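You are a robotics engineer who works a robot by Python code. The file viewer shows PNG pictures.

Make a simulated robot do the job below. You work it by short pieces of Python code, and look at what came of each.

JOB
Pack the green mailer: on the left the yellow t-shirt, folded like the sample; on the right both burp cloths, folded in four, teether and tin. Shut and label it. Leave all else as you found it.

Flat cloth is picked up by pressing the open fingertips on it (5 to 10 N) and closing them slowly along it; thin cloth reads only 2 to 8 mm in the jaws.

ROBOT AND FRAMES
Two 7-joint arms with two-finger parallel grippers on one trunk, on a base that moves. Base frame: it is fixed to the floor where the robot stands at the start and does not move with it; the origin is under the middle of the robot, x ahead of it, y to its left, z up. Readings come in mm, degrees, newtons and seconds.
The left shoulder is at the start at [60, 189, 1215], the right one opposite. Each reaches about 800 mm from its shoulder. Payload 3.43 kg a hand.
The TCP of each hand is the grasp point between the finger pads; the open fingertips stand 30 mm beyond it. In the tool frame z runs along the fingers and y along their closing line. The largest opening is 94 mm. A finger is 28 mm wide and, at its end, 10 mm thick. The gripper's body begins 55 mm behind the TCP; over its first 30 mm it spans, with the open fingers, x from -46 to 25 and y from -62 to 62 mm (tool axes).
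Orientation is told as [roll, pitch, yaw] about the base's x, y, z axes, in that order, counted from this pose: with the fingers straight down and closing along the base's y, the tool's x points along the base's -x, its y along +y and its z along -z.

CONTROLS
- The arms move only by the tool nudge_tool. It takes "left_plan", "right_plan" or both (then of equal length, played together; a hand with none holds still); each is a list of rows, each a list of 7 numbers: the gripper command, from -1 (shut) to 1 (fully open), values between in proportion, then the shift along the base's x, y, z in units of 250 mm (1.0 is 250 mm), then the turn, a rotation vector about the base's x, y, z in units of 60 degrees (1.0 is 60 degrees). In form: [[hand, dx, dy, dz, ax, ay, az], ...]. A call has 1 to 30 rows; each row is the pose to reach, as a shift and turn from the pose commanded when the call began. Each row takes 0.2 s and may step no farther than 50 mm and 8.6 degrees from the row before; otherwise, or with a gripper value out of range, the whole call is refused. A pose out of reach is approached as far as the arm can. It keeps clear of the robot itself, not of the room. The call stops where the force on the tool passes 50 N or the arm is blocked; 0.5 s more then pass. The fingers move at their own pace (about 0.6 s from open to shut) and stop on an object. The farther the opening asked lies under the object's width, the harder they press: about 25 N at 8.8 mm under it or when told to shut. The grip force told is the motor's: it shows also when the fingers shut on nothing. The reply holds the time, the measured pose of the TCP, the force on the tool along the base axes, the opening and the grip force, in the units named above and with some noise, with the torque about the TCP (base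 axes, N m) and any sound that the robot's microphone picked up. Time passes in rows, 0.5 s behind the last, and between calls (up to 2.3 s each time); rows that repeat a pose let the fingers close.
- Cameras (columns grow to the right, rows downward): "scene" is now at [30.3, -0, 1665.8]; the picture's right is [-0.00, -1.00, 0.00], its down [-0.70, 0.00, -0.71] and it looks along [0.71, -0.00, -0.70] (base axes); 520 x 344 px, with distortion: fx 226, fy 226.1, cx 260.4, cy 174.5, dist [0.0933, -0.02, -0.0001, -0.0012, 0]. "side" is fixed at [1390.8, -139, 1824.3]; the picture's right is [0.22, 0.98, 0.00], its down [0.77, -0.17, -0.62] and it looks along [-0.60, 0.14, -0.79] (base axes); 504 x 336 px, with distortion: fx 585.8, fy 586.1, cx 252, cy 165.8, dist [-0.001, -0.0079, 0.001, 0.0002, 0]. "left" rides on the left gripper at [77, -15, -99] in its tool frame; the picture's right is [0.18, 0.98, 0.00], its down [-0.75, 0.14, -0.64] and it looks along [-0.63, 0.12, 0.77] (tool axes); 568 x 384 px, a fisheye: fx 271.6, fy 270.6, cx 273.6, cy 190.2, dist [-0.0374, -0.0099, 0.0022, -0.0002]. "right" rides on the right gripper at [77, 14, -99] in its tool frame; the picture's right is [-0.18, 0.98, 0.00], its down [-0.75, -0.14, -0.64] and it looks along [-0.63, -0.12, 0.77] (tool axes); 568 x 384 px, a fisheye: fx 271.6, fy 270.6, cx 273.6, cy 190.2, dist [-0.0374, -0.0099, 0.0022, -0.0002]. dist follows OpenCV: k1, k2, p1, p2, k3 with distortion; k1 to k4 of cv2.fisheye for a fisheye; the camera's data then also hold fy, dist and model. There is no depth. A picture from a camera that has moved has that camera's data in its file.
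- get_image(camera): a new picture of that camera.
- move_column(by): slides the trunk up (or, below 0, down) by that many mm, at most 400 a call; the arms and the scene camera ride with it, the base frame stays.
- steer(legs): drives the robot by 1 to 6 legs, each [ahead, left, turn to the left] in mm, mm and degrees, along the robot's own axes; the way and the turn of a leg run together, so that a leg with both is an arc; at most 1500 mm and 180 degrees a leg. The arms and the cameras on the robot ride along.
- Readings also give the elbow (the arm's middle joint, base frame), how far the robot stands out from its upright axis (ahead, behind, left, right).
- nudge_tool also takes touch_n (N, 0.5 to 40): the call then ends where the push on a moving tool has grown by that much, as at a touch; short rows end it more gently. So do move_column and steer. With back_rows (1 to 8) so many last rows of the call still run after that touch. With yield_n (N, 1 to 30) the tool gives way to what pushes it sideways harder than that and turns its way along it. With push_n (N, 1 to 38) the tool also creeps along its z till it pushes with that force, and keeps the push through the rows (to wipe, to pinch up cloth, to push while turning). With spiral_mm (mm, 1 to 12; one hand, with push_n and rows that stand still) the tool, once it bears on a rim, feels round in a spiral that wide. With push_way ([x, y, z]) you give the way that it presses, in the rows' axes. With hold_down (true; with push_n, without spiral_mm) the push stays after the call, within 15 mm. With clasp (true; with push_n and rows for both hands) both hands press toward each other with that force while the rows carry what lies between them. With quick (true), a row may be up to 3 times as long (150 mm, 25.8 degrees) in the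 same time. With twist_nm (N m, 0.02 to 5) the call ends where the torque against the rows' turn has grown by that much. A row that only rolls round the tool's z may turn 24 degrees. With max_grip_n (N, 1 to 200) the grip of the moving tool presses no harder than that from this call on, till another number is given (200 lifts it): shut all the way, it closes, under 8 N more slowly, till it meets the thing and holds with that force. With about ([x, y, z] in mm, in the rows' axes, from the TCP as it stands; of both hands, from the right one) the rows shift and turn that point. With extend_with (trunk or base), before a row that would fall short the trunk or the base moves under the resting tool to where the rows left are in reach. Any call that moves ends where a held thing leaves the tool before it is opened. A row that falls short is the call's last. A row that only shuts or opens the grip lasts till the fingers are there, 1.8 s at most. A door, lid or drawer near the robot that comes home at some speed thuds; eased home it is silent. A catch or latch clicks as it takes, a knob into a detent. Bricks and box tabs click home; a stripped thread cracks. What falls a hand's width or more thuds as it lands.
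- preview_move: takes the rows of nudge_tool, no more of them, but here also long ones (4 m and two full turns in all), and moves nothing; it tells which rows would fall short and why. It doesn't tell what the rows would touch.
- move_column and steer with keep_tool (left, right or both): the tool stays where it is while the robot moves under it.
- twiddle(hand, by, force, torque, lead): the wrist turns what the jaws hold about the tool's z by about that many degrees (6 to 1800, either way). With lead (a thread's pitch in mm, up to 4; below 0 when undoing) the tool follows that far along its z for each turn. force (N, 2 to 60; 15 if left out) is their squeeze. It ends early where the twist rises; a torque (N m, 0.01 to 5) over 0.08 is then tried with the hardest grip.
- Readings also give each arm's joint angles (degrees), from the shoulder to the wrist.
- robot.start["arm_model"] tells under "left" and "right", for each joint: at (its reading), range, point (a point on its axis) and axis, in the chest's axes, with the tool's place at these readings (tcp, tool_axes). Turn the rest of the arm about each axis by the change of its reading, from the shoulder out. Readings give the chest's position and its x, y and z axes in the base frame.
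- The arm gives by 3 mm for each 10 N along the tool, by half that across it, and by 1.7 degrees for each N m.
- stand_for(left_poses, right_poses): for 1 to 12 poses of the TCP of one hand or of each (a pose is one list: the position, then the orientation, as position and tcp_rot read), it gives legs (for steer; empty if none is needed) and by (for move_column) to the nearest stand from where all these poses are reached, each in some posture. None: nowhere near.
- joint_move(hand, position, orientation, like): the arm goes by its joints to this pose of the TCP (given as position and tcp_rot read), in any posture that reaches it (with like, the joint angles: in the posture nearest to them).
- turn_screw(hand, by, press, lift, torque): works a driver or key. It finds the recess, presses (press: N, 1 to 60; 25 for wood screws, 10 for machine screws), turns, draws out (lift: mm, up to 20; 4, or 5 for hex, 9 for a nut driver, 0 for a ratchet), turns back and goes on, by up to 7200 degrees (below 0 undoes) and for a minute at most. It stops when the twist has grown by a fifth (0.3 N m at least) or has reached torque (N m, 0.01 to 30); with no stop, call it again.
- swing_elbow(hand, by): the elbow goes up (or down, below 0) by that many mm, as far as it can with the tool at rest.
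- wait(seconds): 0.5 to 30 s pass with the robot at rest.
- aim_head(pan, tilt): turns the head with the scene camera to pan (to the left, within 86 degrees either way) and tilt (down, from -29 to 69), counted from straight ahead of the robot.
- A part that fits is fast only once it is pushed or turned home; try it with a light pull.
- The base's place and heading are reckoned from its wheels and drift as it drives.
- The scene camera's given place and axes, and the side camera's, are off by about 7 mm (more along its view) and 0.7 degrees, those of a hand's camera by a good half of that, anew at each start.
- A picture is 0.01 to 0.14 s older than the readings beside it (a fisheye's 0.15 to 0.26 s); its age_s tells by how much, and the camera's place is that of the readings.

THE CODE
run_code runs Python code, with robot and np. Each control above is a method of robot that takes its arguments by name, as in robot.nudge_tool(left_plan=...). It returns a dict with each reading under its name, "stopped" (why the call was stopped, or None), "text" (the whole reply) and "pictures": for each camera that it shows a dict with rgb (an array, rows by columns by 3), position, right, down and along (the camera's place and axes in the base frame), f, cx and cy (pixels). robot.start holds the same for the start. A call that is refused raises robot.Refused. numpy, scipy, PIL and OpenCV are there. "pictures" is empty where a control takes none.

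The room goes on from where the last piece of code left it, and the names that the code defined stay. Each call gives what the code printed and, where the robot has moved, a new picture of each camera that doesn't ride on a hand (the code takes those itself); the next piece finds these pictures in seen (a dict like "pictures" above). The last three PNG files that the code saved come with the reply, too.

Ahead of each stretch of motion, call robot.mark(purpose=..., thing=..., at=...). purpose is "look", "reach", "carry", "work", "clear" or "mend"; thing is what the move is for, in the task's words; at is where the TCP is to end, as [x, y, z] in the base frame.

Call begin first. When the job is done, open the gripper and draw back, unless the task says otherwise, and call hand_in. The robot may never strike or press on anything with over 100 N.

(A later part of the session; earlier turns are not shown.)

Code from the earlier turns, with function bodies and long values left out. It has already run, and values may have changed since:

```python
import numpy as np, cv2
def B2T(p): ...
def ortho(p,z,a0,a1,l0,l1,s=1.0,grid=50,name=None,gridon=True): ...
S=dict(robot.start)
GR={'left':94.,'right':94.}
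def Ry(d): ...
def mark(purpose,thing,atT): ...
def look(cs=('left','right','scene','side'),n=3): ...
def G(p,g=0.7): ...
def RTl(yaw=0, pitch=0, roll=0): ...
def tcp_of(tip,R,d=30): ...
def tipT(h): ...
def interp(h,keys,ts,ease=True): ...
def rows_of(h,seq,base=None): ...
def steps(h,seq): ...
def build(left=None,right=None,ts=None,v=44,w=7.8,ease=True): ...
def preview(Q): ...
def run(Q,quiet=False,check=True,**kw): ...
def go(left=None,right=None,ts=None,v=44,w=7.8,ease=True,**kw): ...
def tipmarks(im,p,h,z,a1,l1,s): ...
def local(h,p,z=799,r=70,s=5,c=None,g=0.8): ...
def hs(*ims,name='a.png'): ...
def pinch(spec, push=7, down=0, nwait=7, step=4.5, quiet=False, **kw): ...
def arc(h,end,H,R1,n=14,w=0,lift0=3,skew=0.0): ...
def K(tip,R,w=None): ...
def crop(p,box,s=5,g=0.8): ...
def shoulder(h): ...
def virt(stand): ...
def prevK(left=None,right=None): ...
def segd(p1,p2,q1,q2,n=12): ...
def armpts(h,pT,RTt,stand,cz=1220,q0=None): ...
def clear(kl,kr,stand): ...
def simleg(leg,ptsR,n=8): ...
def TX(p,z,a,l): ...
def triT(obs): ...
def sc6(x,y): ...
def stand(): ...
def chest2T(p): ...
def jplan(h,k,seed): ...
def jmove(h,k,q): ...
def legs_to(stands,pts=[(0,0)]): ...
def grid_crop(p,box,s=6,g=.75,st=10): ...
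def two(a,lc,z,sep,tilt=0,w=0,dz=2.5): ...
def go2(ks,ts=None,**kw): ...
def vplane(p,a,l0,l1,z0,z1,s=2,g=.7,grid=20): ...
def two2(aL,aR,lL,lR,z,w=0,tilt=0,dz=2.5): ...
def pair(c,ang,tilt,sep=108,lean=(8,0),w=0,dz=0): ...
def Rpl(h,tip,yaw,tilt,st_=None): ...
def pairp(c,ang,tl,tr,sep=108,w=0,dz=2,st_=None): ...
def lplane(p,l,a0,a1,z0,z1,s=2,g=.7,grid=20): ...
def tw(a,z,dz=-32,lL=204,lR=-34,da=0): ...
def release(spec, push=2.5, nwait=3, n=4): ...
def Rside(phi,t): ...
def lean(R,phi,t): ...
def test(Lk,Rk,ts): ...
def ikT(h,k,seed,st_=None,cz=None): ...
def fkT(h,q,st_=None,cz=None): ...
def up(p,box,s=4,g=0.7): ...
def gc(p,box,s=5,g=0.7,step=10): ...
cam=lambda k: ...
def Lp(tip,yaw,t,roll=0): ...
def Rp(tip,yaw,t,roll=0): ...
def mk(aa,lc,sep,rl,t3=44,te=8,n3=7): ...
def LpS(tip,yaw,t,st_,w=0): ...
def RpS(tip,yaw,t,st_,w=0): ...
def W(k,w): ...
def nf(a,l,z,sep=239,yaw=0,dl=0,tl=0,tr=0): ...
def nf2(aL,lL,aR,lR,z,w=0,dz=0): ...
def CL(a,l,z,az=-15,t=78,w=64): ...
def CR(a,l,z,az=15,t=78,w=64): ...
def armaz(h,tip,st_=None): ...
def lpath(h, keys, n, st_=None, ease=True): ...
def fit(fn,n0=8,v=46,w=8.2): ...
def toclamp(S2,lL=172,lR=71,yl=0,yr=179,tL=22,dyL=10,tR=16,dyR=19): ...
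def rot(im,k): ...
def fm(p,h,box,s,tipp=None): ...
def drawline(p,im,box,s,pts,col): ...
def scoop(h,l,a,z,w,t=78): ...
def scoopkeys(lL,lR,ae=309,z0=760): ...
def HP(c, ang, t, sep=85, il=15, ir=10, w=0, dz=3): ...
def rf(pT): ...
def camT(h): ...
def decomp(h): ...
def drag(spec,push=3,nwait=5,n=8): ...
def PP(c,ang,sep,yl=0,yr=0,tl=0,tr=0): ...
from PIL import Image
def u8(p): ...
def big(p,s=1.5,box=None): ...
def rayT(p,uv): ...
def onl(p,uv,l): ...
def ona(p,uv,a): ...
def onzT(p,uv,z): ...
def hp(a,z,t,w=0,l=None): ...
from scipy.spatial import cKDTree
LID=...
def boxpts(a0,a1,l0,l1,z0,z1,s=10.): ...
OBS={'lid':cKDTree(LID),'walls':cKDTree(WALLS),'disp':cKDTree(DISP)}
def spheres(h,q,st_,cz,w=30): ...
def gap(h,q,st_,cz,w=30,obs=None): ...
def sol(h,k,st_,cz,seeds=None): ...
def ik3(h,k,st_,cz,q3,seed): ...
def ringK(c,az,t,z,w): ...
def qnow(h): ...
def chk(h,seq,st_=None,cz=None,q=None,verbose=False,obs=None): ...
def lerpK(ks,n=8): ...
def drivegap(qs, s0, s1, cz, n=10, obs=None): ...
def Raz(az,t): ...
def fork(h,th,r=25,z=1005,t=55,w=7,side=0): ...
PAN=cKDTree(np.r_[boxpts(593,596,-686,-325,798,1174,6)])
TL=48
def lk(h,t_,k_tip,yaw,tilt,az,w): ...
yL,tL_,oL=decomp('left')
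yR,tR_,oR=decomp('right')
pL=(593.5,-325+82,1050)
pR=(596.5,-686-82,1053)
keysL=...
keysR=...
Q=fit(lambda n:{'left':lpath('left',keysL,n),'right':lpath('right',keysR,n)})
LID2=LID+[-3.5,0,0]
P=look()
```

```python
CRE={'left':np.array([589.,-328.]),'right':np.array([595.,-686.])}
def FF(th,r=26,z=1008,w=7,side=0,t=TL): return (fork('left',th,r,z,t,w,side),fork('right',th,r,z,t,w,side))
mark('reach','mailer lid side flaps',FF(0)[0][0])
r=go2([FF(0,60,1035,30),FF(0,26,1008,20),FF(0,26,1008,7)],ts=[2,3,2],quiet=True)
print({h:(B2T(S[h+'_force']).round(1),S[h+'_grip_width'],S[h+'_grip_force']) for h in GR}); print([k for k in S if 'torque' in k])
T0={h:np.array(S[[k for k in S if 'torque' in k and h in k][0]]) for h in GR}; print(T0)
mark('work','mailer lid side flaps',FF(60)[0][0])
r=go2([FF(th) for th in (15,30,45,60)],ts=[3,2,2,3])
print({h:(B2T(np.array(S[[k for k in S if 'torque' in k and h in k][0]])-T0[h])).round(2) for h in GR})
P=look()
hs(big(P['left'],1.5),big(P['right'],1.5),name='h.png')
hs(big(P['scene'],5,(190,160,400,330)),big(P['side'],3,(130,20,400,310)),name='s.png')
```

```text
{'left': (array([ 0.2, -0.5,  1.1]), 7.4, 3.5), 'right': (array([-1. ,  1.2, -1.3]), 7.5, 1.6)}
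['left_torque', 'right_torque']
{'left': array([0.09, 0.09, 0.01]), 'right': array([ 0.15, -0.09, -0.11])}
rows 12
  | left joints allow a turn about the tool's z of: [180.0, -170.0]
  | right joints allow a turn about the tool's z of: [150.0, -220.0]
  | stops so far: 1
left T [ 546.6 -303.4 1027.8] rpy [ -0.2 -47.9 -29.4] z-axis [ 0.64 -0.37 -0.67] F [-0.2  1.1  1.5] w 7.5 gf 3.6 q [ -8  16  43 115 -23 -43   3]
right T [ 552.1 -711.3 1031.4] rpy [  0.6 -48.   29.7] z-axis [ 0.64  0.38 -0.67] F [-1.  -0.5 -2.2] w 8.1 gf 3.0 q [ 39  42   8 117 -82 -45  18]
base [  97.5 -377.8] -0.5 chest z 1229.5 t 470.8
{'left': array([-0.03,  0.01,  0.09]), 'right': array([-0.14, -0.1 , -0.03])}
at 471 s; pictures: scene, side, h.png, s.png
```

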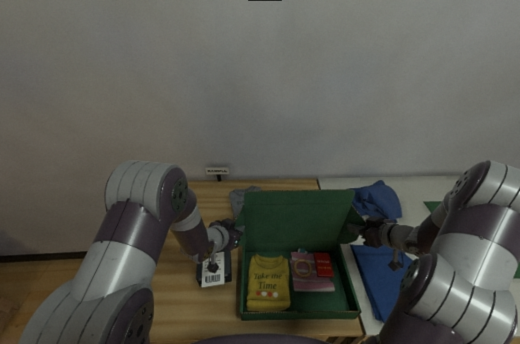

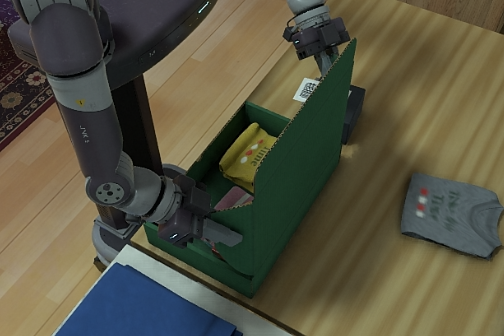

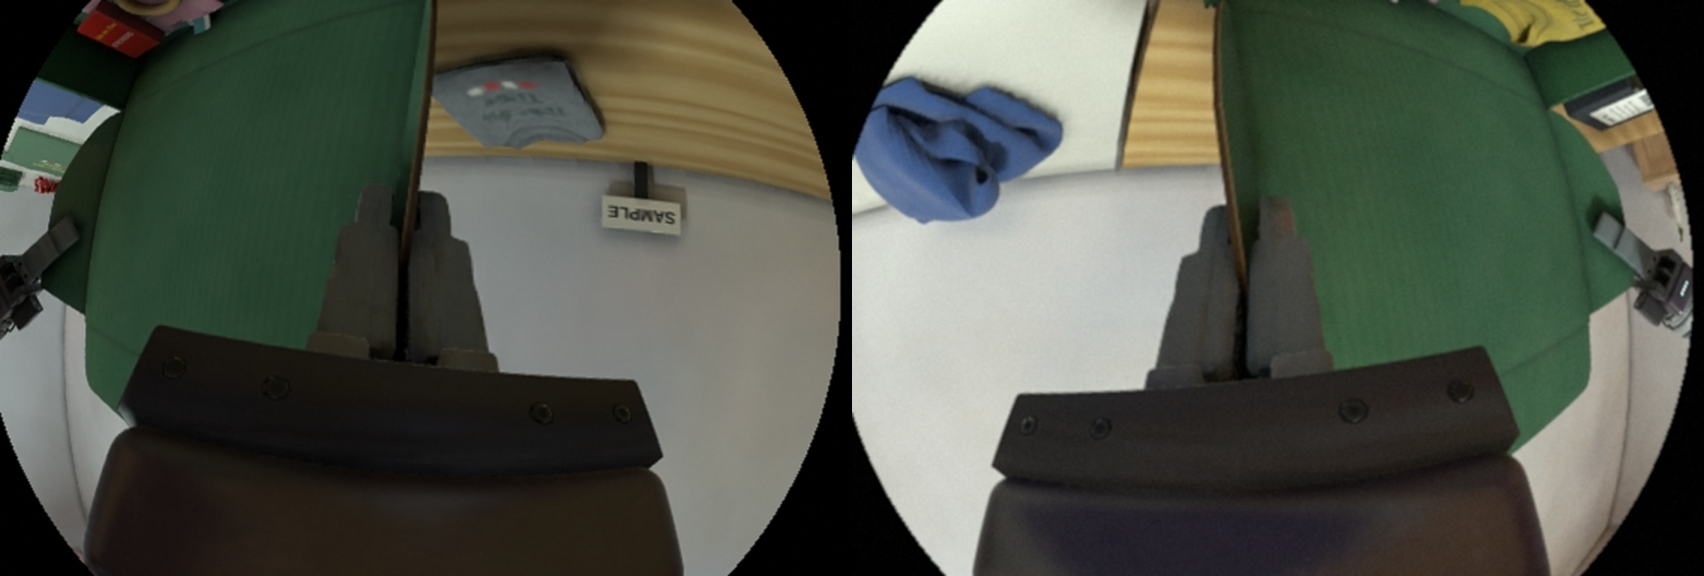

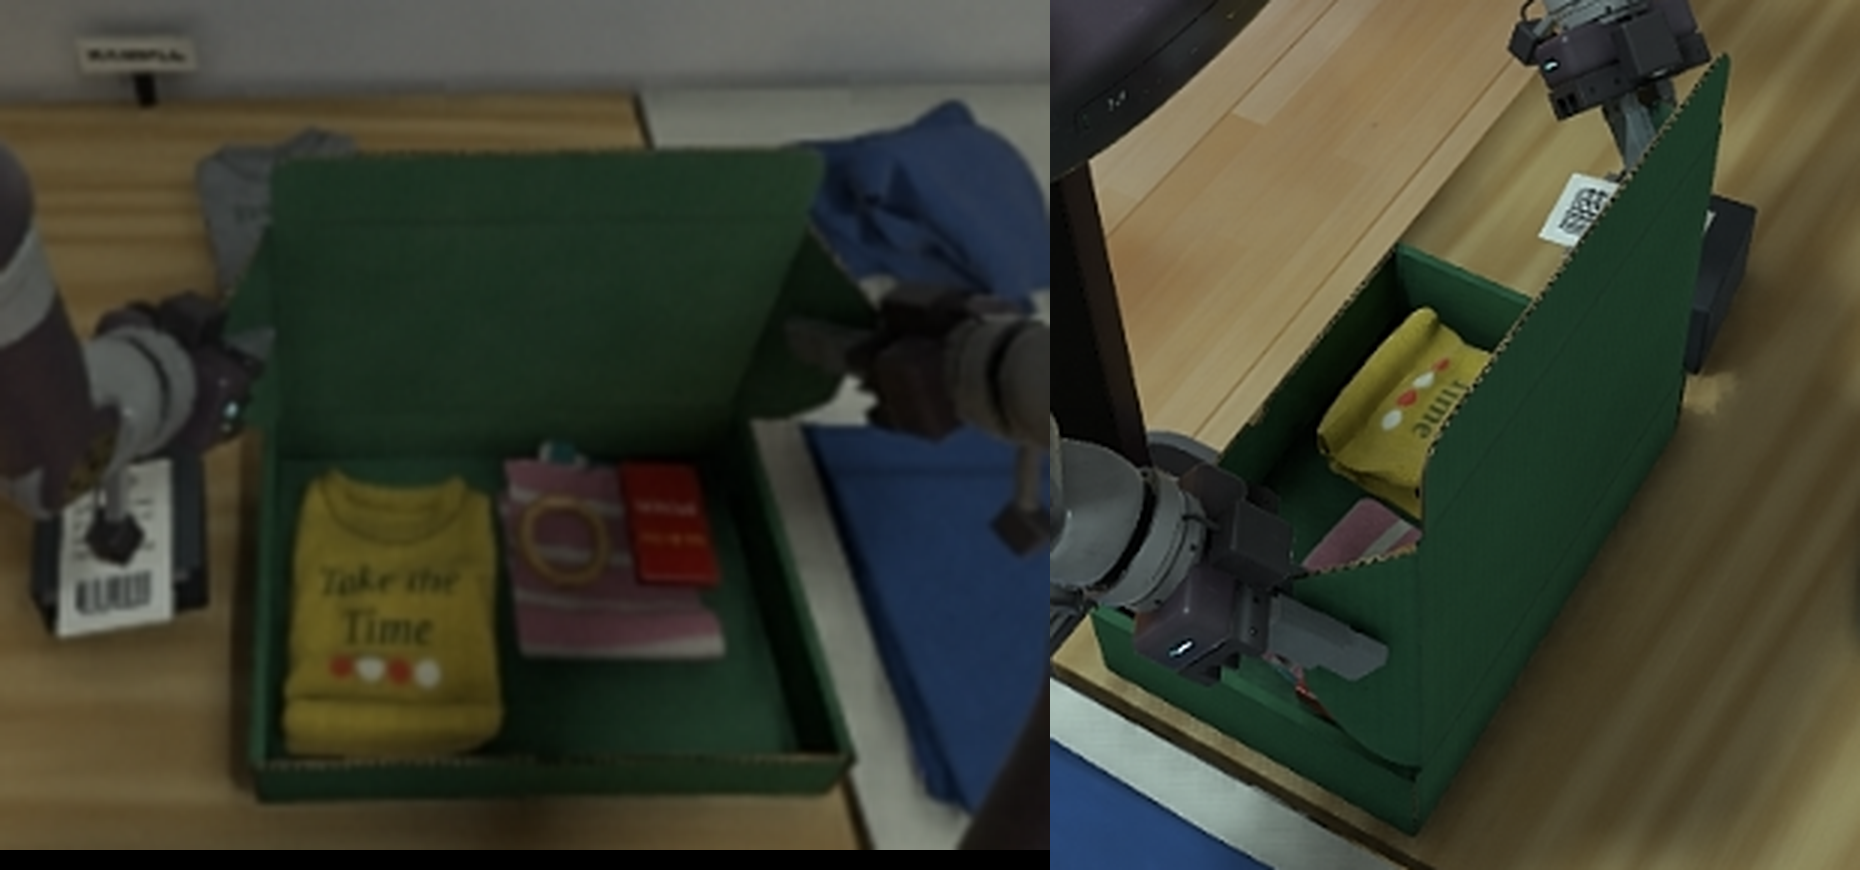

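```python
ks=[FF(th) for th in (75,90,105)]+[FF(123,side=1.5),FF(123,side=1.5)]
Q=build(left=[k[0] for k in ks],right=[k[1] for k in ks],ts=[2,2,2,3,2]); print(chk('left',Q['left']),chk('right',Q['right']),clear(*ks[-1],stand()),sep='\n')
mark('work','mailer lid side flaps',ks[-1][0][0])
r=run(Q)
if r is not None:
    P1=look(n=2)
    r=go2([FF(108,r=32,z=1012,w=44,side=-8)],ts=[4])
    P=look()
    hs(big(P1['left'],1.5),big(P1['right'],1.5),name='h0.png')
    hs(big(P['left'],1.5),big(P['right'],1.5),name='h.png')
    hs(big(P1['side'],3,(130,20,400,310)),big(P['side'],3,(130,20,400,310)),name='s.png')
```

```text
(array([-43,  35,  25, 102,  94, -46, -25]), 0, 14, {'lid': (15, 'tip'), 'walls': (128, 'tip'), 'disp': (127, 'tip')})
(array([  1,  33,  18, 127,  32, -46,  -1]), 0, 14, {'lid': (9, 'tip'), 'walls': (132, 'tip'), 'disp': (314, 'cam')})
(0, 0, 137, (np.int64(3), np.int64(3)))
rows 13
  | left joints allow a turn about the tool's z of: [150.0, -220.0]
  | right joints allow a turn about the tool's z of: [180.0, -170.0]
  | stops so far: 1
left T [ 549.2 -353.9 1027.6] rpy [  0.6 -47.9  32.5] z-axis [ 0.62  0.41 -0.67] F [-1.4  2.7 -0.7] w 7.7 gf 4.4 q [-43  34  25 102  94 -46 -25]
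right T [ 554.4 -658.3 1030.8] rpy [ -0.8 -47.8 -32.9] z-axis [ 0.61 -0.41 -0.67] F [ 0.4 -3.9 -0.8] w 8.1 gf 2.3 q [  0  32  19 127  34 -46  -2]
base [  97.5 -377.8] -0.5 chest z 1229.5 t 473.5
rows 4
  | left joints allow a turn about the tool's z of: [160.0, -220.0]
  | right joints allow a turn about the tool's z of: [170.0, -170.0]
  | stops so far: 1
left T [ 535.8 -339.3 1032.5] rpy [ -0.1 -48.1  18. ] z-axis [ 0.71  0.23 -0.67] F [-1.3 -1.2 -0.1] w 44.2 gf 0.6 q [-40  24  34 111  67 -43 -13]
right T [ 542.2 -675.8 1035.6] rpy [  0.7 -48.3 -18.1] z-axis [ 0.71 -0.22 -0.67] F [-0.3  0.6 -1.1] w 44.5 gf 0.5 q [ 14  28  22 131   3 -50   1]
base [  97.5 -377.8] -0.5 chest z 1229.5 t 474.8
at 475 s; pictures: scene, side, h0.png, h.png, s.png
```

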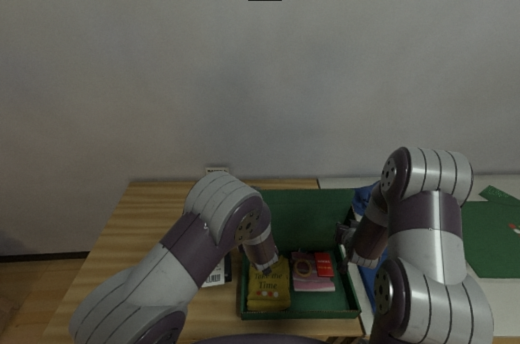

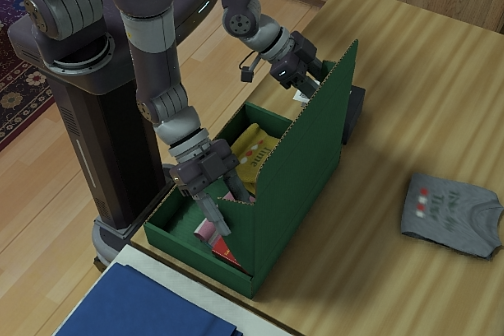

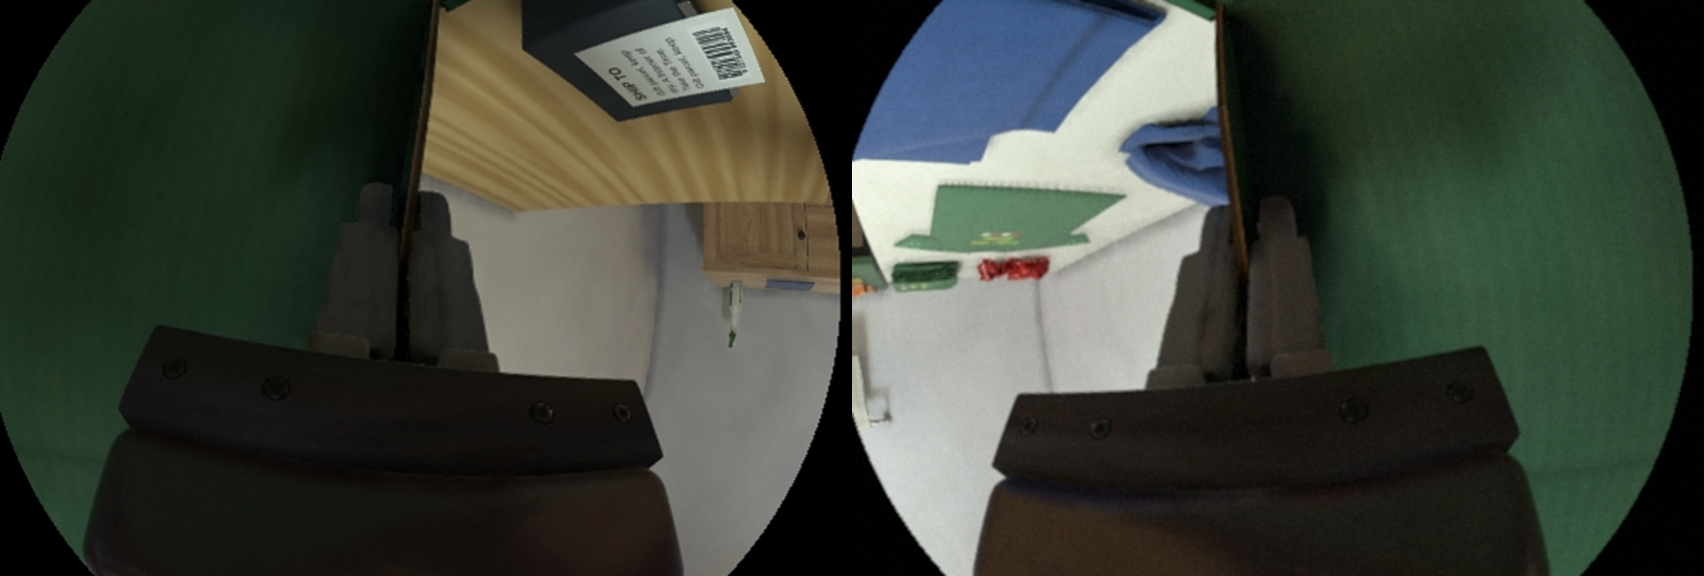

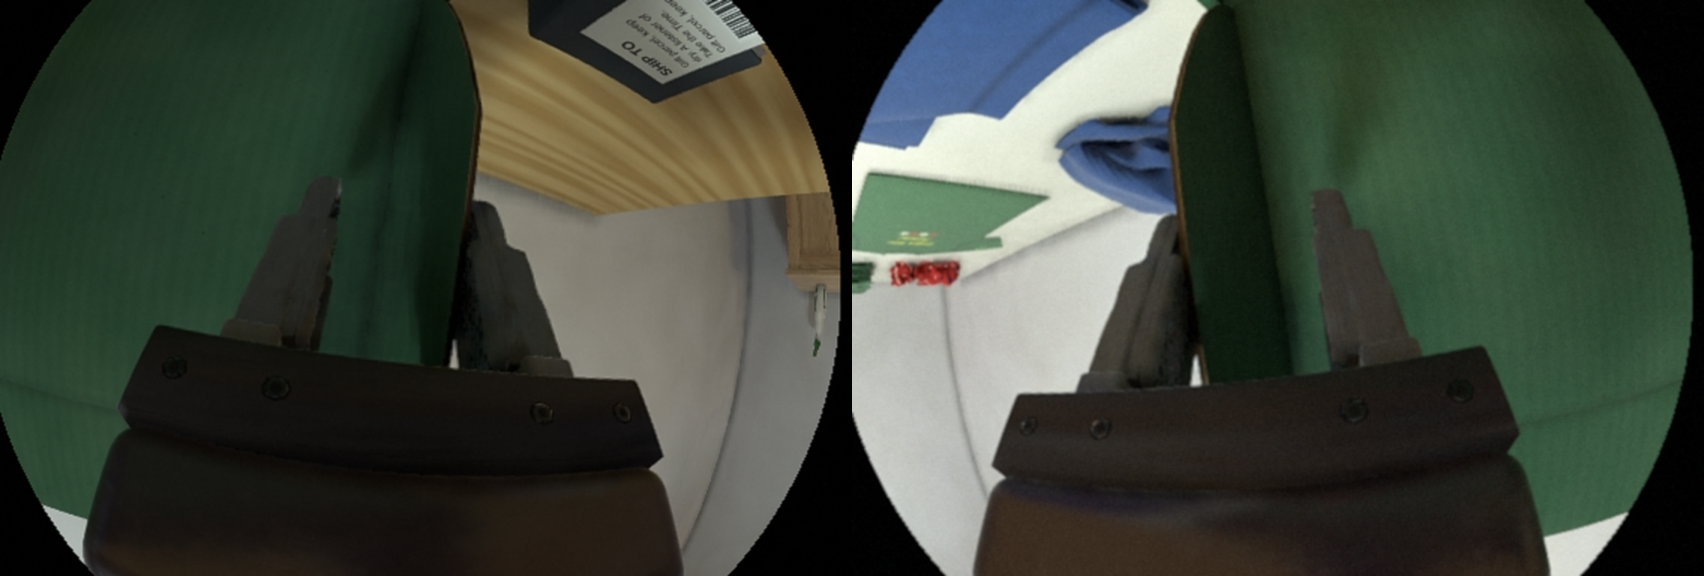

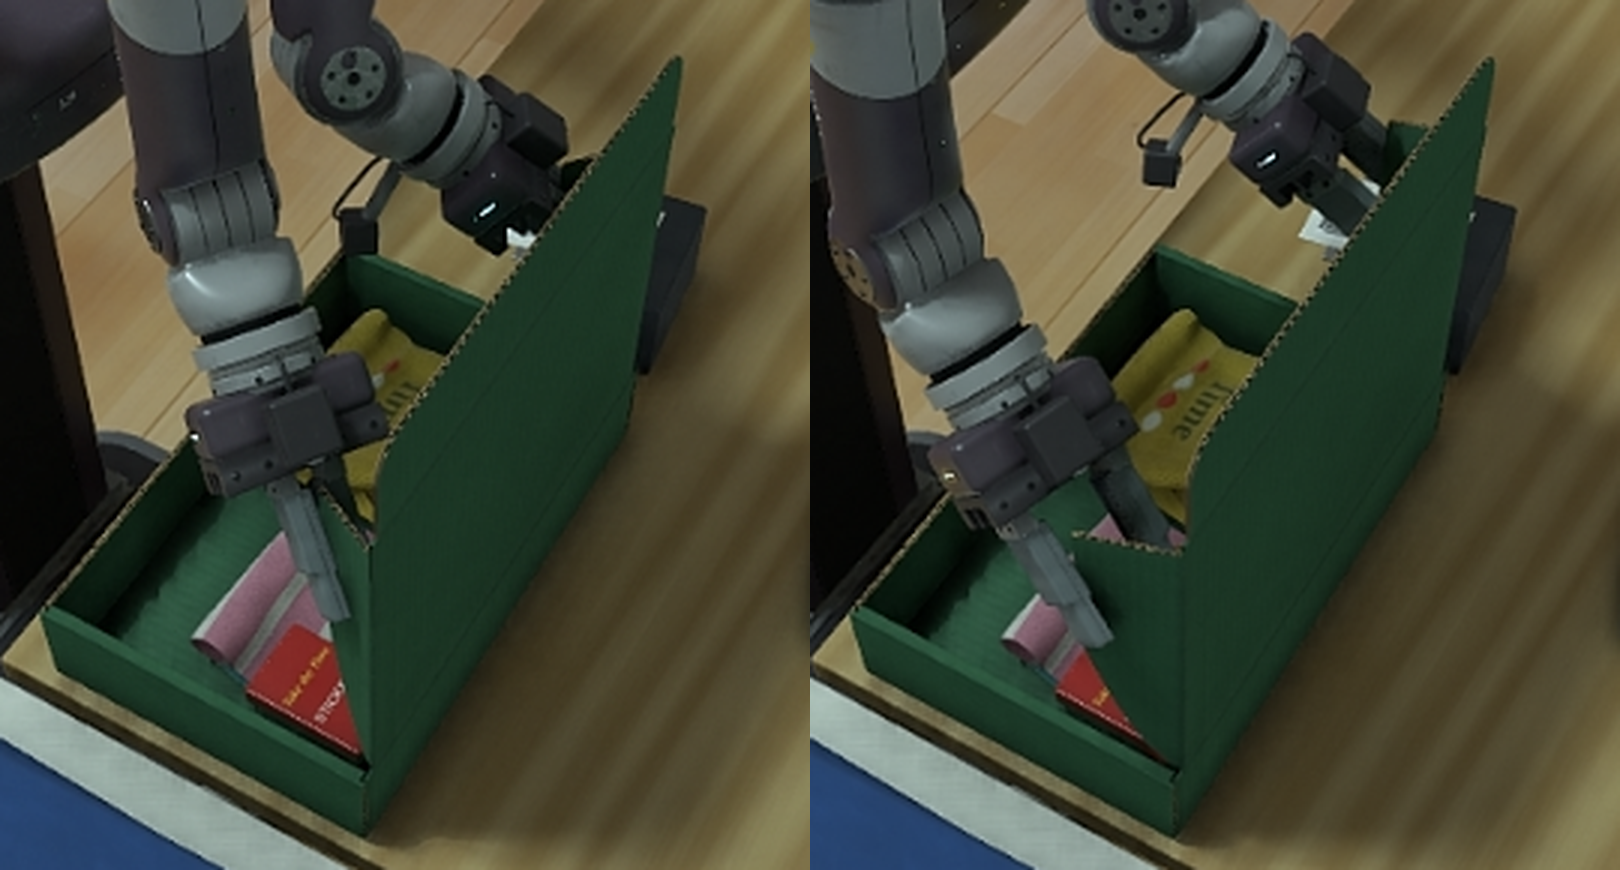

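```python
hs(big(P['left'],6,(250,40,380,260)),big(P['right'],6,(170,40,300,260)),name='h.png')
hs(ortho(G(P['side'],.6),1088,500,640,-760,-620,s=6,grid=10),ortho(G(P1['side'],.6),1088,500,640,-760,-620,s=6,grid=10),name='h2.png')
# lower corner of the straight edge (z 972) seen by the hand cameras
print(onzT(P['left'],(480/1.5,105/1.5),972).round(1),onzT(P['right'],((1172-852)/1.5,115/1.5),976).round(1))
```

```text
[ 529.2 -321.3  972. ] [ 532.1 -691.9  976. ]
at 475 s; pictures: h.png, h2.png
```

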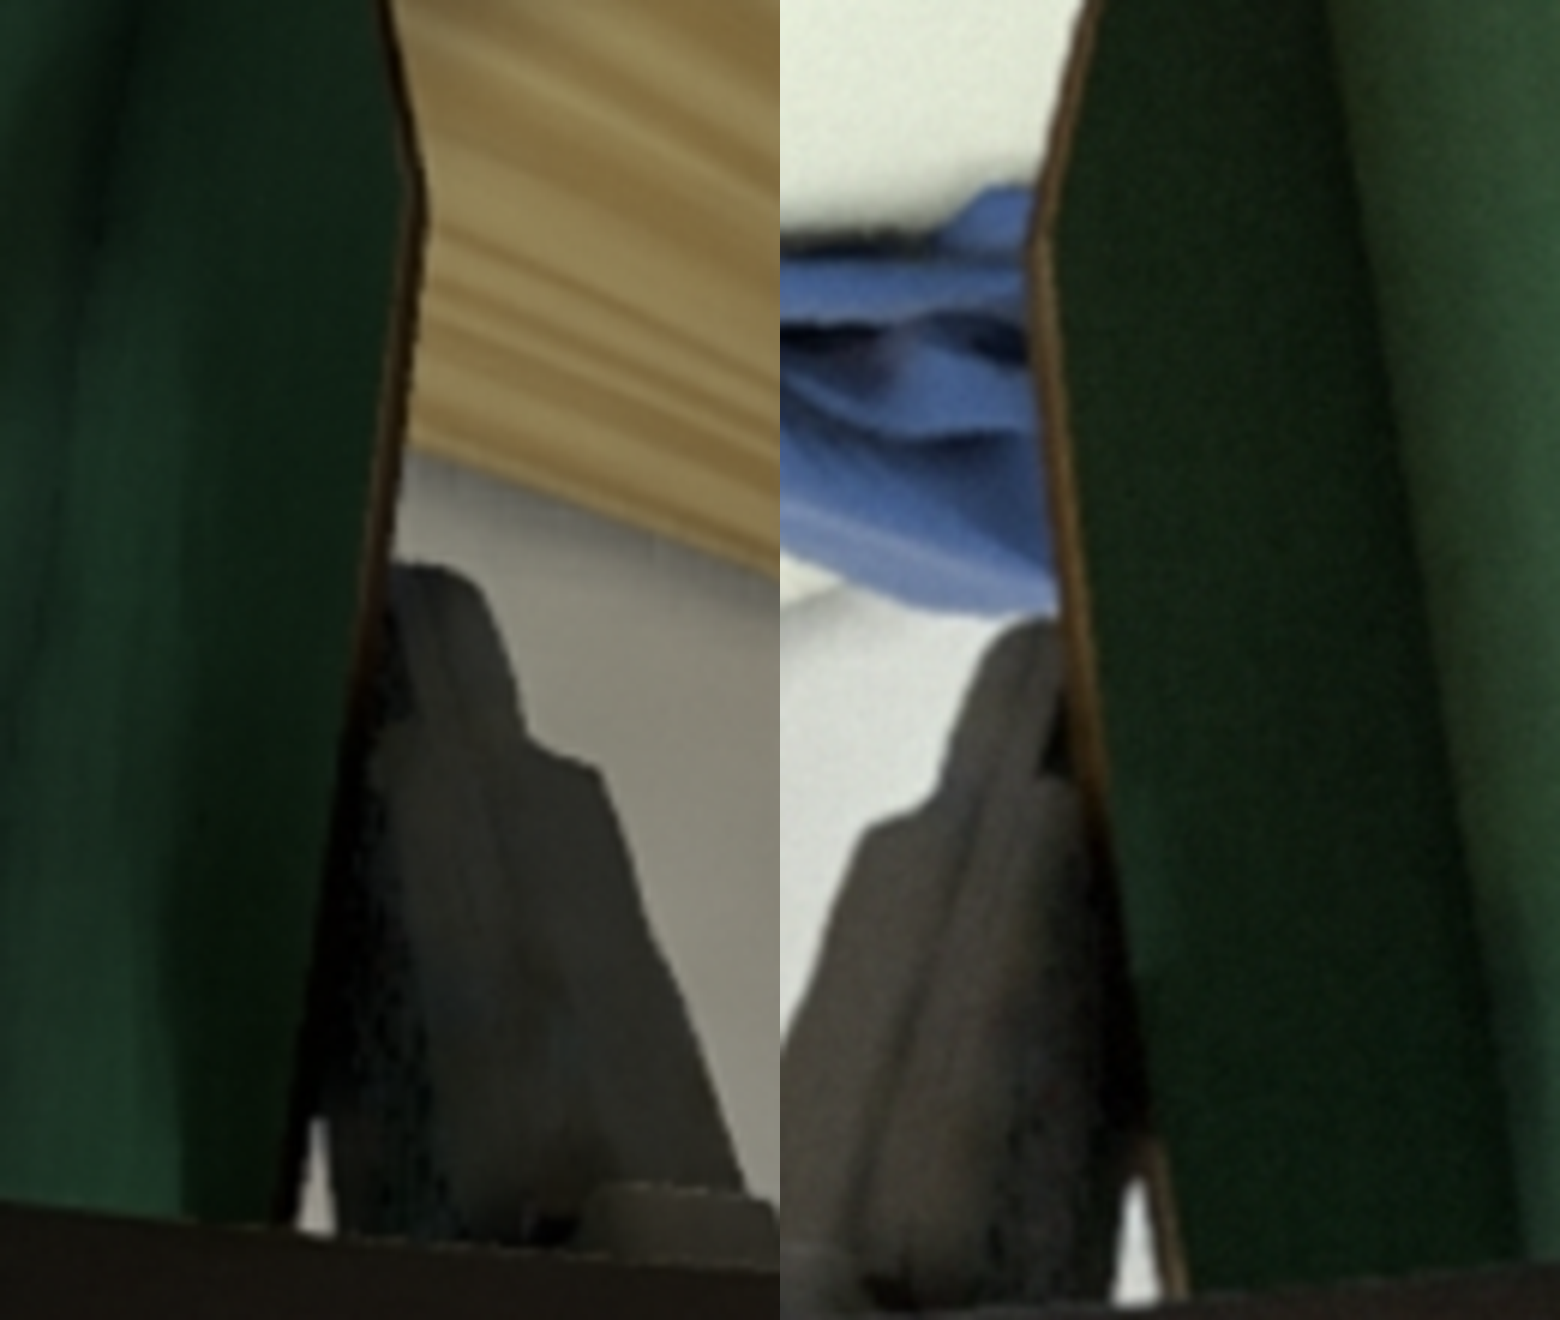

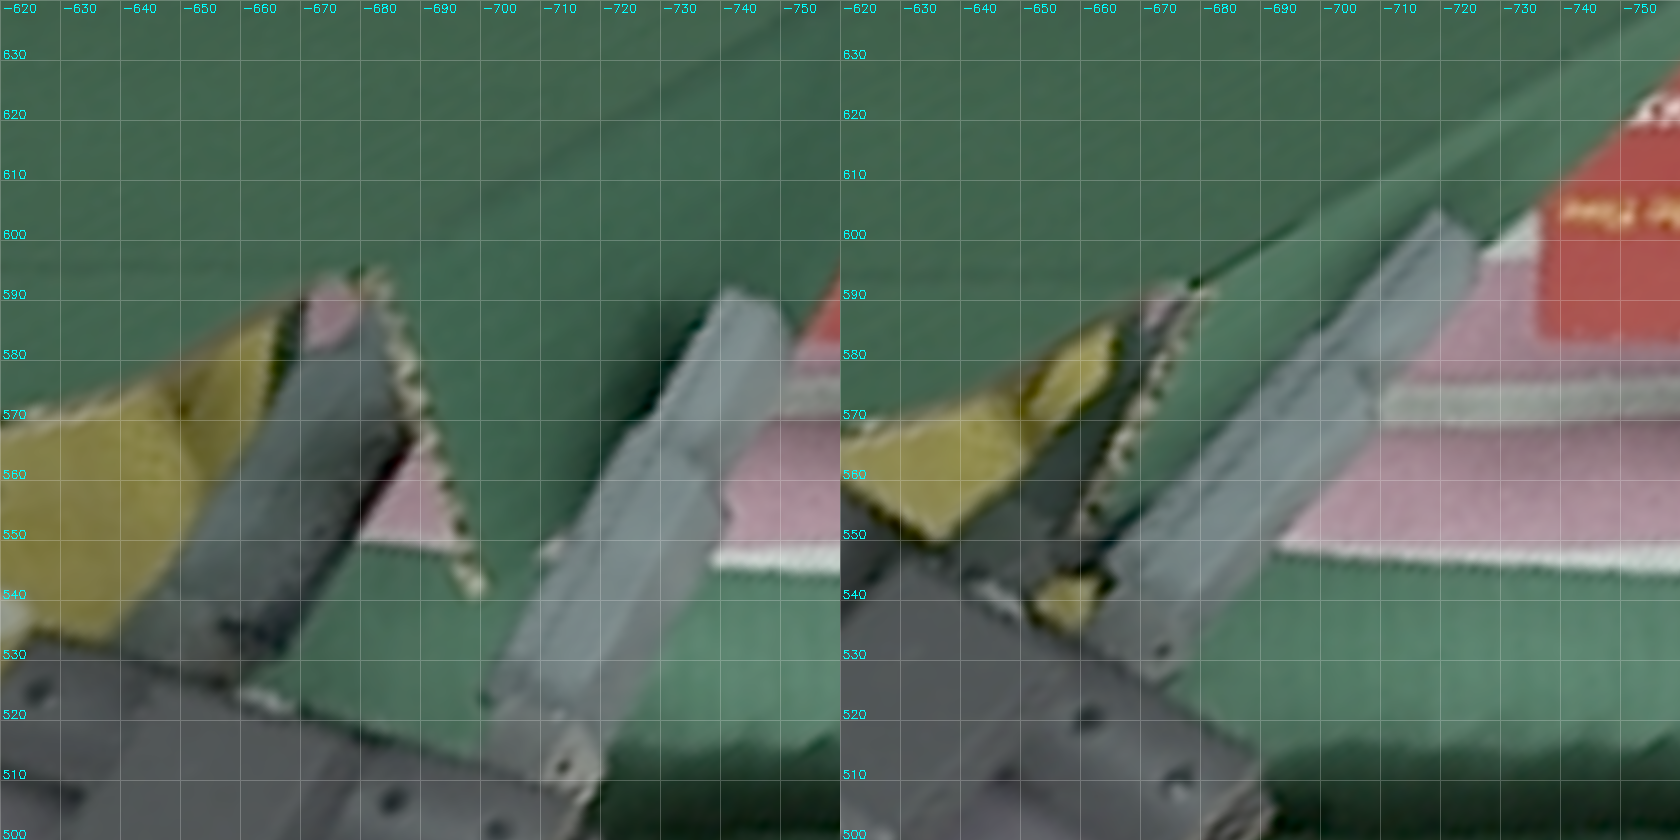

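```python
def about_l(k,c,deg):
    M=Ry(-deg); c=np.array([c[0],0,c[1]]); return (M@(np.array(k[0])-c)+c,M@k[1],k[2])
TC=(588.,1105.)
def tuck(phi,r=42,l=-545,t=45,w=7,yaw=90): return about_l(K((TC[0],l,TC[1]+r),lean(RTl(yaw),-90,t),w),TC,phi)
for l in (-500,-560):
  for t in (42,50):
    for seed in ([-20,30,30,70,-120,-60,-130.],[-20,30,30,70,-120,-60,170.]):
      q=np.array(seed); print(l,t)
      for phi,r_ in ((0,95),(0,42),(30,42),(60,42),(90,42),(110,42),(130,42)):
        k=tuck(phi,r_,l,t); q,e=ikT('left',k,q); C,rr,nn=spheres('left',q,stand(),1230,7); m=[n_ not in('tip','finger') for n_ in nn]
        print('  ',phi,r_,q,e,round((PAN.query(C[m])[0]-rr[m]).min()))
      break
print(qnow('left'),qnow('right'))
```

```text
-500 42
   0 95 [ -19   24   21   72 -132  -58  -95] 0.0 59
   0 42 [ -19   26   25   73 -128  -53 -103] 0.0 12
   30 42 [ -25   -2   54   83  -92  -26 -153] 0.1 21
   60 42 [ -30  -16   93   49  -87  -18 -170] 72.0 13
   90 42 [ -47  -14   93   73 -162   53  -99] 67.1 92
   110 42 [ -46   -7   93   63 -162   53 -112] 124.3 72
   130 42 [ -46   10   93   41 -162   53 -125] 183.7 30
-500 50
   0 95 [ -16   22   25   74 -121  -59 -106] 0.0 49
   0 42 [ -16   25   29   74 -117  -55 -114] 0.1 1
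   30 42 [ -21    2   53   84  -84  -37 -165] 0.0 7
   60 42 [ -24  -16   93   49  -90  -30 -170] 71.7 7
   90 42 [ -34  -16   93   45 -104  -11 -170] 171.1 25
   110 42 [ -48   -8   93   65 -162   53 -114] 135.6 86
   130 42 [ -47    4   93   49 -162   53 -128] 187.0 47
-560 42
   0 95 [ -26   30   17   66 -133  -55  -88] 0.1 66
   0 42 [ -26   32   21   68 -129  -50  -95] 0.1 12
   30 42 [ -33    4   52   76  -94  -21 -145] 0.1 23
   60 42 [ -39  -16   93   47  -82   -7 -170] 54.3 36
   90 42 [ -50   -3   93   59 -162   53 -100] 44.3 83
   110 42 [ -50    8   93   44 -162   53 -113] 101.5 61
   130 42 [ -49   38   93    4 -162   53 -128] 148.6 11
-560 50
   0 95 [ -23   28   22   69 -121  -55  -99] 0.2 43
   0 42 [ -23   30   26   69 -116  -51 -107] 0.0 3
   30 42 [ -29    6   53   76  -82  -31 -160] 0.1 10
   60 42 [ -34  -16   93   47  -84  -20 -170] 59.9 32
   90 42 [ -43  -16   93   44 -102   -1 -170] 156.3 54
   110 42 [ -51    6   93   47 -162   53 -114] 111.5 71
   130 42 [ -50   39   93    4 -162   53 -130] 154.6 19
[-39.6  24.   34.2 110.9  67.4 -43.1 -13.4] [ 13.9  28.   22.5 130.6   2.8 -49.5   0.6]
at 475 s; pictures: none, as the robot has not moved
```

```python
for cz in (1230,1290,1350):
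  for l in (-430,-520):
    for t in (26,33):
        q=np.array([-20,30,30,70,-130,-60,80.]); out=[]; g=999
        for phi,r_ in ((0,88),(0,36),(20,36),(40,36),(60,36),(80,36),(100,36),(115,36),(130,36)):
            k=tuck(phi,r_,l,t,yaw=-90); q,e=ikT('left',k,q,cz=cz)
            if (phi,r_) in ((0,88),(60,36),(115,36),(130,36)): out.append(f'{q} {e:.0f}')
            if phi==0 and r_==36:
                C,rr,nn=spheres('left',q,stand(),cz,7); m=[n_ not in('tip','finger') for n_ in nn]; g=round((PAN.query(C[m])[0]-rr[m]).min())
        print(cz,l,t,g,*out)
```

```text
1230 -430 26 39 [ -17   21   21   70 -152  -63   96] 0 [-32 -15  67 101   5 -37 -78] 0 [ -33   26   93   57    5 -108 -102] 0 [ -29   44   93   31   -2 -113 -110] 6
1230 -430 33 28 [ -14   19   24   72 -143  -61   88] 0 [-26 -16  70 100 -15 -40 -65] 0 [ -27   25   92   60   -8 -107 -104] 0 [ -24   41   93   36  -15 -113 -112] 0
1230 -520 26 35 [ -27   30   16   61 -154  -62  108] 0 [ -46    0   56   94 -154   36   90] 0 [ -45    7   93   45 -162   53   68] 134 [ -44   38   93    4 -162   53   58] 170
1230 -520 33 12 [ -25   27   20   65 -145  -59   99] 0 [-41 -16  82  77   9 -28 -78] 0 [ -42   29   92   45    7  -96 -106] 0 [ -38   48   85   30   -1 -105 -114] 0
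1290 -430 26 33 [ -17   23   26   73 -149  -54   90] 0 [-32 -15  85  87   4 -41 -78] 0 [ -33   44   89   44    5 -110 -102] 0 [ -29   64   88   16   -2 -113 -110] 0
1290 -430 33 23 [ -14   21   29   74 -139  -54   81] 0 [-26 -15  88  85 -14 -43 -67] 0 [ -27   42   90   45   -8 -108 -104] 0 [ -24   61   87   23  -15 -113 -112] 0
1290 -520 26 31 [ -27   32   21   64 -151  -54  103] 0 [ -46  -10   93   63 -150   32   86] 0 [ -45   44   93    4 -161   53   66] 139 [ -44   43   93    4 -162   53   59] 178
1290 -520 33 18 [ -25   29   25   67 -141  -51   92] 0 [-41 -10  93  66   8 -33 -77] 0 [ -42   47   87   33    7  -98 -106] 0 [ -38   67   76   20   -1 -106 -114] 0
1350 -430 26 38 [ -17   26   30   73 -145  -47   84] 0 [-32  -4  93  75   4 -47 -77] 0 [ -33   64   83   30    5 -109 -102] 0 [ -29   86   73    9   -2 -113 -109] 0
1350 -430 33 24 [ -14   26   33   74 -135  -48   74] 0 [-26  -3  93  75 -13 -50 -69] 0 [ -27   61   85   30   -8 -108 -104] 0 [ -24   82   73   16  -15 -113 -111] 0
1350 -520 26 32 [ -27   35   25   65 -148  -47   97] 0 [ -46    4   93   57 -155   39   92] 0 [ -44   49   93    4 -162   53   68] 142 [ -45   48   93    4 -162   53   60] 189
1350 -520 33 18 [ -25   33   29   67 -136  -46   85] 0 [-41   4  93  59   6 -42 -75] 0 [ -42   67   80   21    7  -98 -106] 0 [ -38   88   64   10   -1 -104 -114] 0
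at 475 s; pictures: none, as the robot has not moved
```

```python
HG={'left':(588.,870.),'right':(594.,873.)}
def sideK(h,al,x=12,hh=182,w=46,t=60,al_tool=None):
    s=1 if h=='left' else -1; c=HG[h]; lc_=CRE[h][1]
    lead=14*np.cos(np.radians(t))   # the leading corner of the tip
    k=K((c[0]+4-w/2,lc_-s*(x-lead),c[1]+hh),Raz(-90*s,t),w)
    return about_l(k,c,al)
for st_ in (stand(),(30,-480,0),(10,-450,0)):
    print(np.round(st_))
    q=np.array([-20,30,30,70,-130,-60,80.]); out=[]
    for phi,r_ in ((0,88),(0,40),(20,40),(40,40),(60,40),(80,40),(100,40),(115,40),(130,40),(140,40)):
        q,e=ikT('left',tuck(phi,r_,-510,33,yaw=-90),q,st_)
        if (phi,r_) in ((0,88),(40,40),(80,40),(130,40),(140,40)): out.append(f'{q} {e:.0f}')
    print(' tuck',*out)
    for h,t,q in (('left',70,[10,50,25,80,-110,-80,30]),('right',60,[35,70,10,50,-135,-95,40])):
        out=[]
        for al in (0,15,30,45,55,65):
            q,e=ikT(h,sideK(h,al,t=t),q,st_)
            if al in (0,30,65): out.append(f'{q} {e:.0f}')
        print(' side',h,*out)
```

```text
[  98. -378.   -0.]
 tuck [ -24   26   20   66 -144  -59   98] 0 [-34 -16  75  71 -92  -8  29] 0 [-44  -9  89  77  13 -59 -89] 0 [ -37   47   86   32   -2 -107 -114] 0 [ -34   60   78   23   -9 -111 -119] 0
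 side left [  11   45   26   84 -108  -76   25] 0 [ 15  34  45 100 -95 -73 -30] 0 [ 23  51  64  84 -91 -81 -85] 0
 side right [  36   60   13   58 -136  -94   37] 0 [  49   44   31   80 -130  -80  -12] 0 [  63   60   41   72 -127  -82  -62] 0
[  30 -480    0]
 tuck [ -10   36   16   55 -145  -71   90] 0 [-15  -7  65  74 -96 -23  18] 0 [-19 -11  93  72 -17 -57 -77] 0 [ -16   50   83   28  -21 -106 -107] 0 [ -15   64   75   19  -24 -110 -111] 0
 side left [  20   62   14   61 -118  -88   40] 0 [  27   47   33   83 -111  -78  -14] 0 [  35   59   46   75 -106  -81  -67] 0
 side right [  24   62   12   56 -128  -87   45] 0 [  32   41   34   82 -115  -72  -11] 0 [  44   54   50   75 -106  -78  -67] 0
[  10 -450    0]
 tuck [ -13   45   11   46 -146  -74   95] 0 [ -18    0   62   67 -100  -21   26] 0 [-23  -6  92  63 -13 -52 -78] 0 [ -20   55   80   21  -17 -100 -106] 0 [ -18   69   70   13  -21 -104 -110] 0
 side left [  16   65   13   58 -115  -87   43] 0 [  22   47   33   81 -106  -77  -12] 0 [  28   59   48   74 -100  -82  -67] 0
 side right [  26   72    5   44 -129  -94   51] 0 [  34   46   29   76 -118  -76   -6] 0 [  45   58   44   71 -109  -80  -62] 0
at 475 s; pictures: none, as the robot has not moved
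```

```python
k1=FF(104,r=88,z=1062,w=50,side=-12)
kL=K((505,-370,1135),Raz(-30,42),44); kR=K((485,-690,1075),Raz(25,48),46)
Q=build(left=[k1[0],kL],right=[k1[1],kR],ts=[4,6]); print(chk('left',Q['left']),chk('right',Q['right']),[clear(a,b,stand()) for a,b in zip(Q['left'][::3],Q['right'][::3])],sep='\n')
mark('clear','mailer lid side flaps',kL[0])
r=run(Q)
P=look()
SC=(30,-480,0)
legs,tr=legs_to([(25,-395,0),SC],[(250,-270)]); print(legs,tr[:,0])
hs(big(P['scene'],5,(190,160,400,330)),big(P['side'],3,(130,20,400,310)),name='s.png')
hs(ortho(G(P['side'],.6),1088,500,640,-760,-620,s=6,grid=10),big(P['right'],1.5),name='h2.png')
```

```text
(array([-25, -13,  36, 124, -17,  -9,  14]), 0, 22, {'lid': (31, 'tip'), 'walls': (139, 'tip'), 'disp': (139, 'tip')})
(array([ 48,  23,   9, 137, -84, -46,  15]), 0, 12, {'lid': (24, 'tip'), 'walls': (143, 'tip'), 'disp': (364, 'cam')})
[(0, 0, 244, (np.int64(3), np.int64(3))), (0, 0, 253, (np.int64(3), np.int64(3))), (0, 0, 281, (np.int64(3), np.int64(0))), (0, 0, 314, (np.int64(3), np.int64(0))), (0, 0, 330, (np.int64(3), np.int64(0)))]
rows 13
  | left joints allow a turn about the tool's z of: [200.0, -160.0]
  | right joints allow a turn about the tool's z of: [160.0, -210.0]
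  | stops so far: 1
left T [ 487.2 -360.1 1157.5] rpy [ -0.3 -42.3 -29.7] z-axis [ 0.58 -0.34 -0.74] F [-0.5 -1.4  0.5] w 44.3 gf 0.1 q [-25  -4  21 133 -15 -13  11]
right T [ 464.5 -699.7 1095. ] rpy [ -0.3 -48.   25.2] z-axis [ 0.67  0.31 -0.67] F [-0.6  2.1 -2.2] w 45.6 gf 0.1 q [ 48  16  20 131 -86 -46  17]
base [  97.5 -377.8] -0.5 chest z 1227.2 t 477.7
[[-72.44295229108108, -17.56115214267238, 0.5], [4.999999999999993, -84.99999999999999, 0.0]] [[ 345. -650.]
 [ 328. -654.]
 [ 310. -657.]
 [ 293. -661.]
 [ 275. -665.]
 [ 275. -665.]
 [ 276. -686.]
 [ 278. -708.]
 [ 279. -729.]
 [ 280. -750.]]
at 478 s; pictures: scene, side, s.png, h2.png
```

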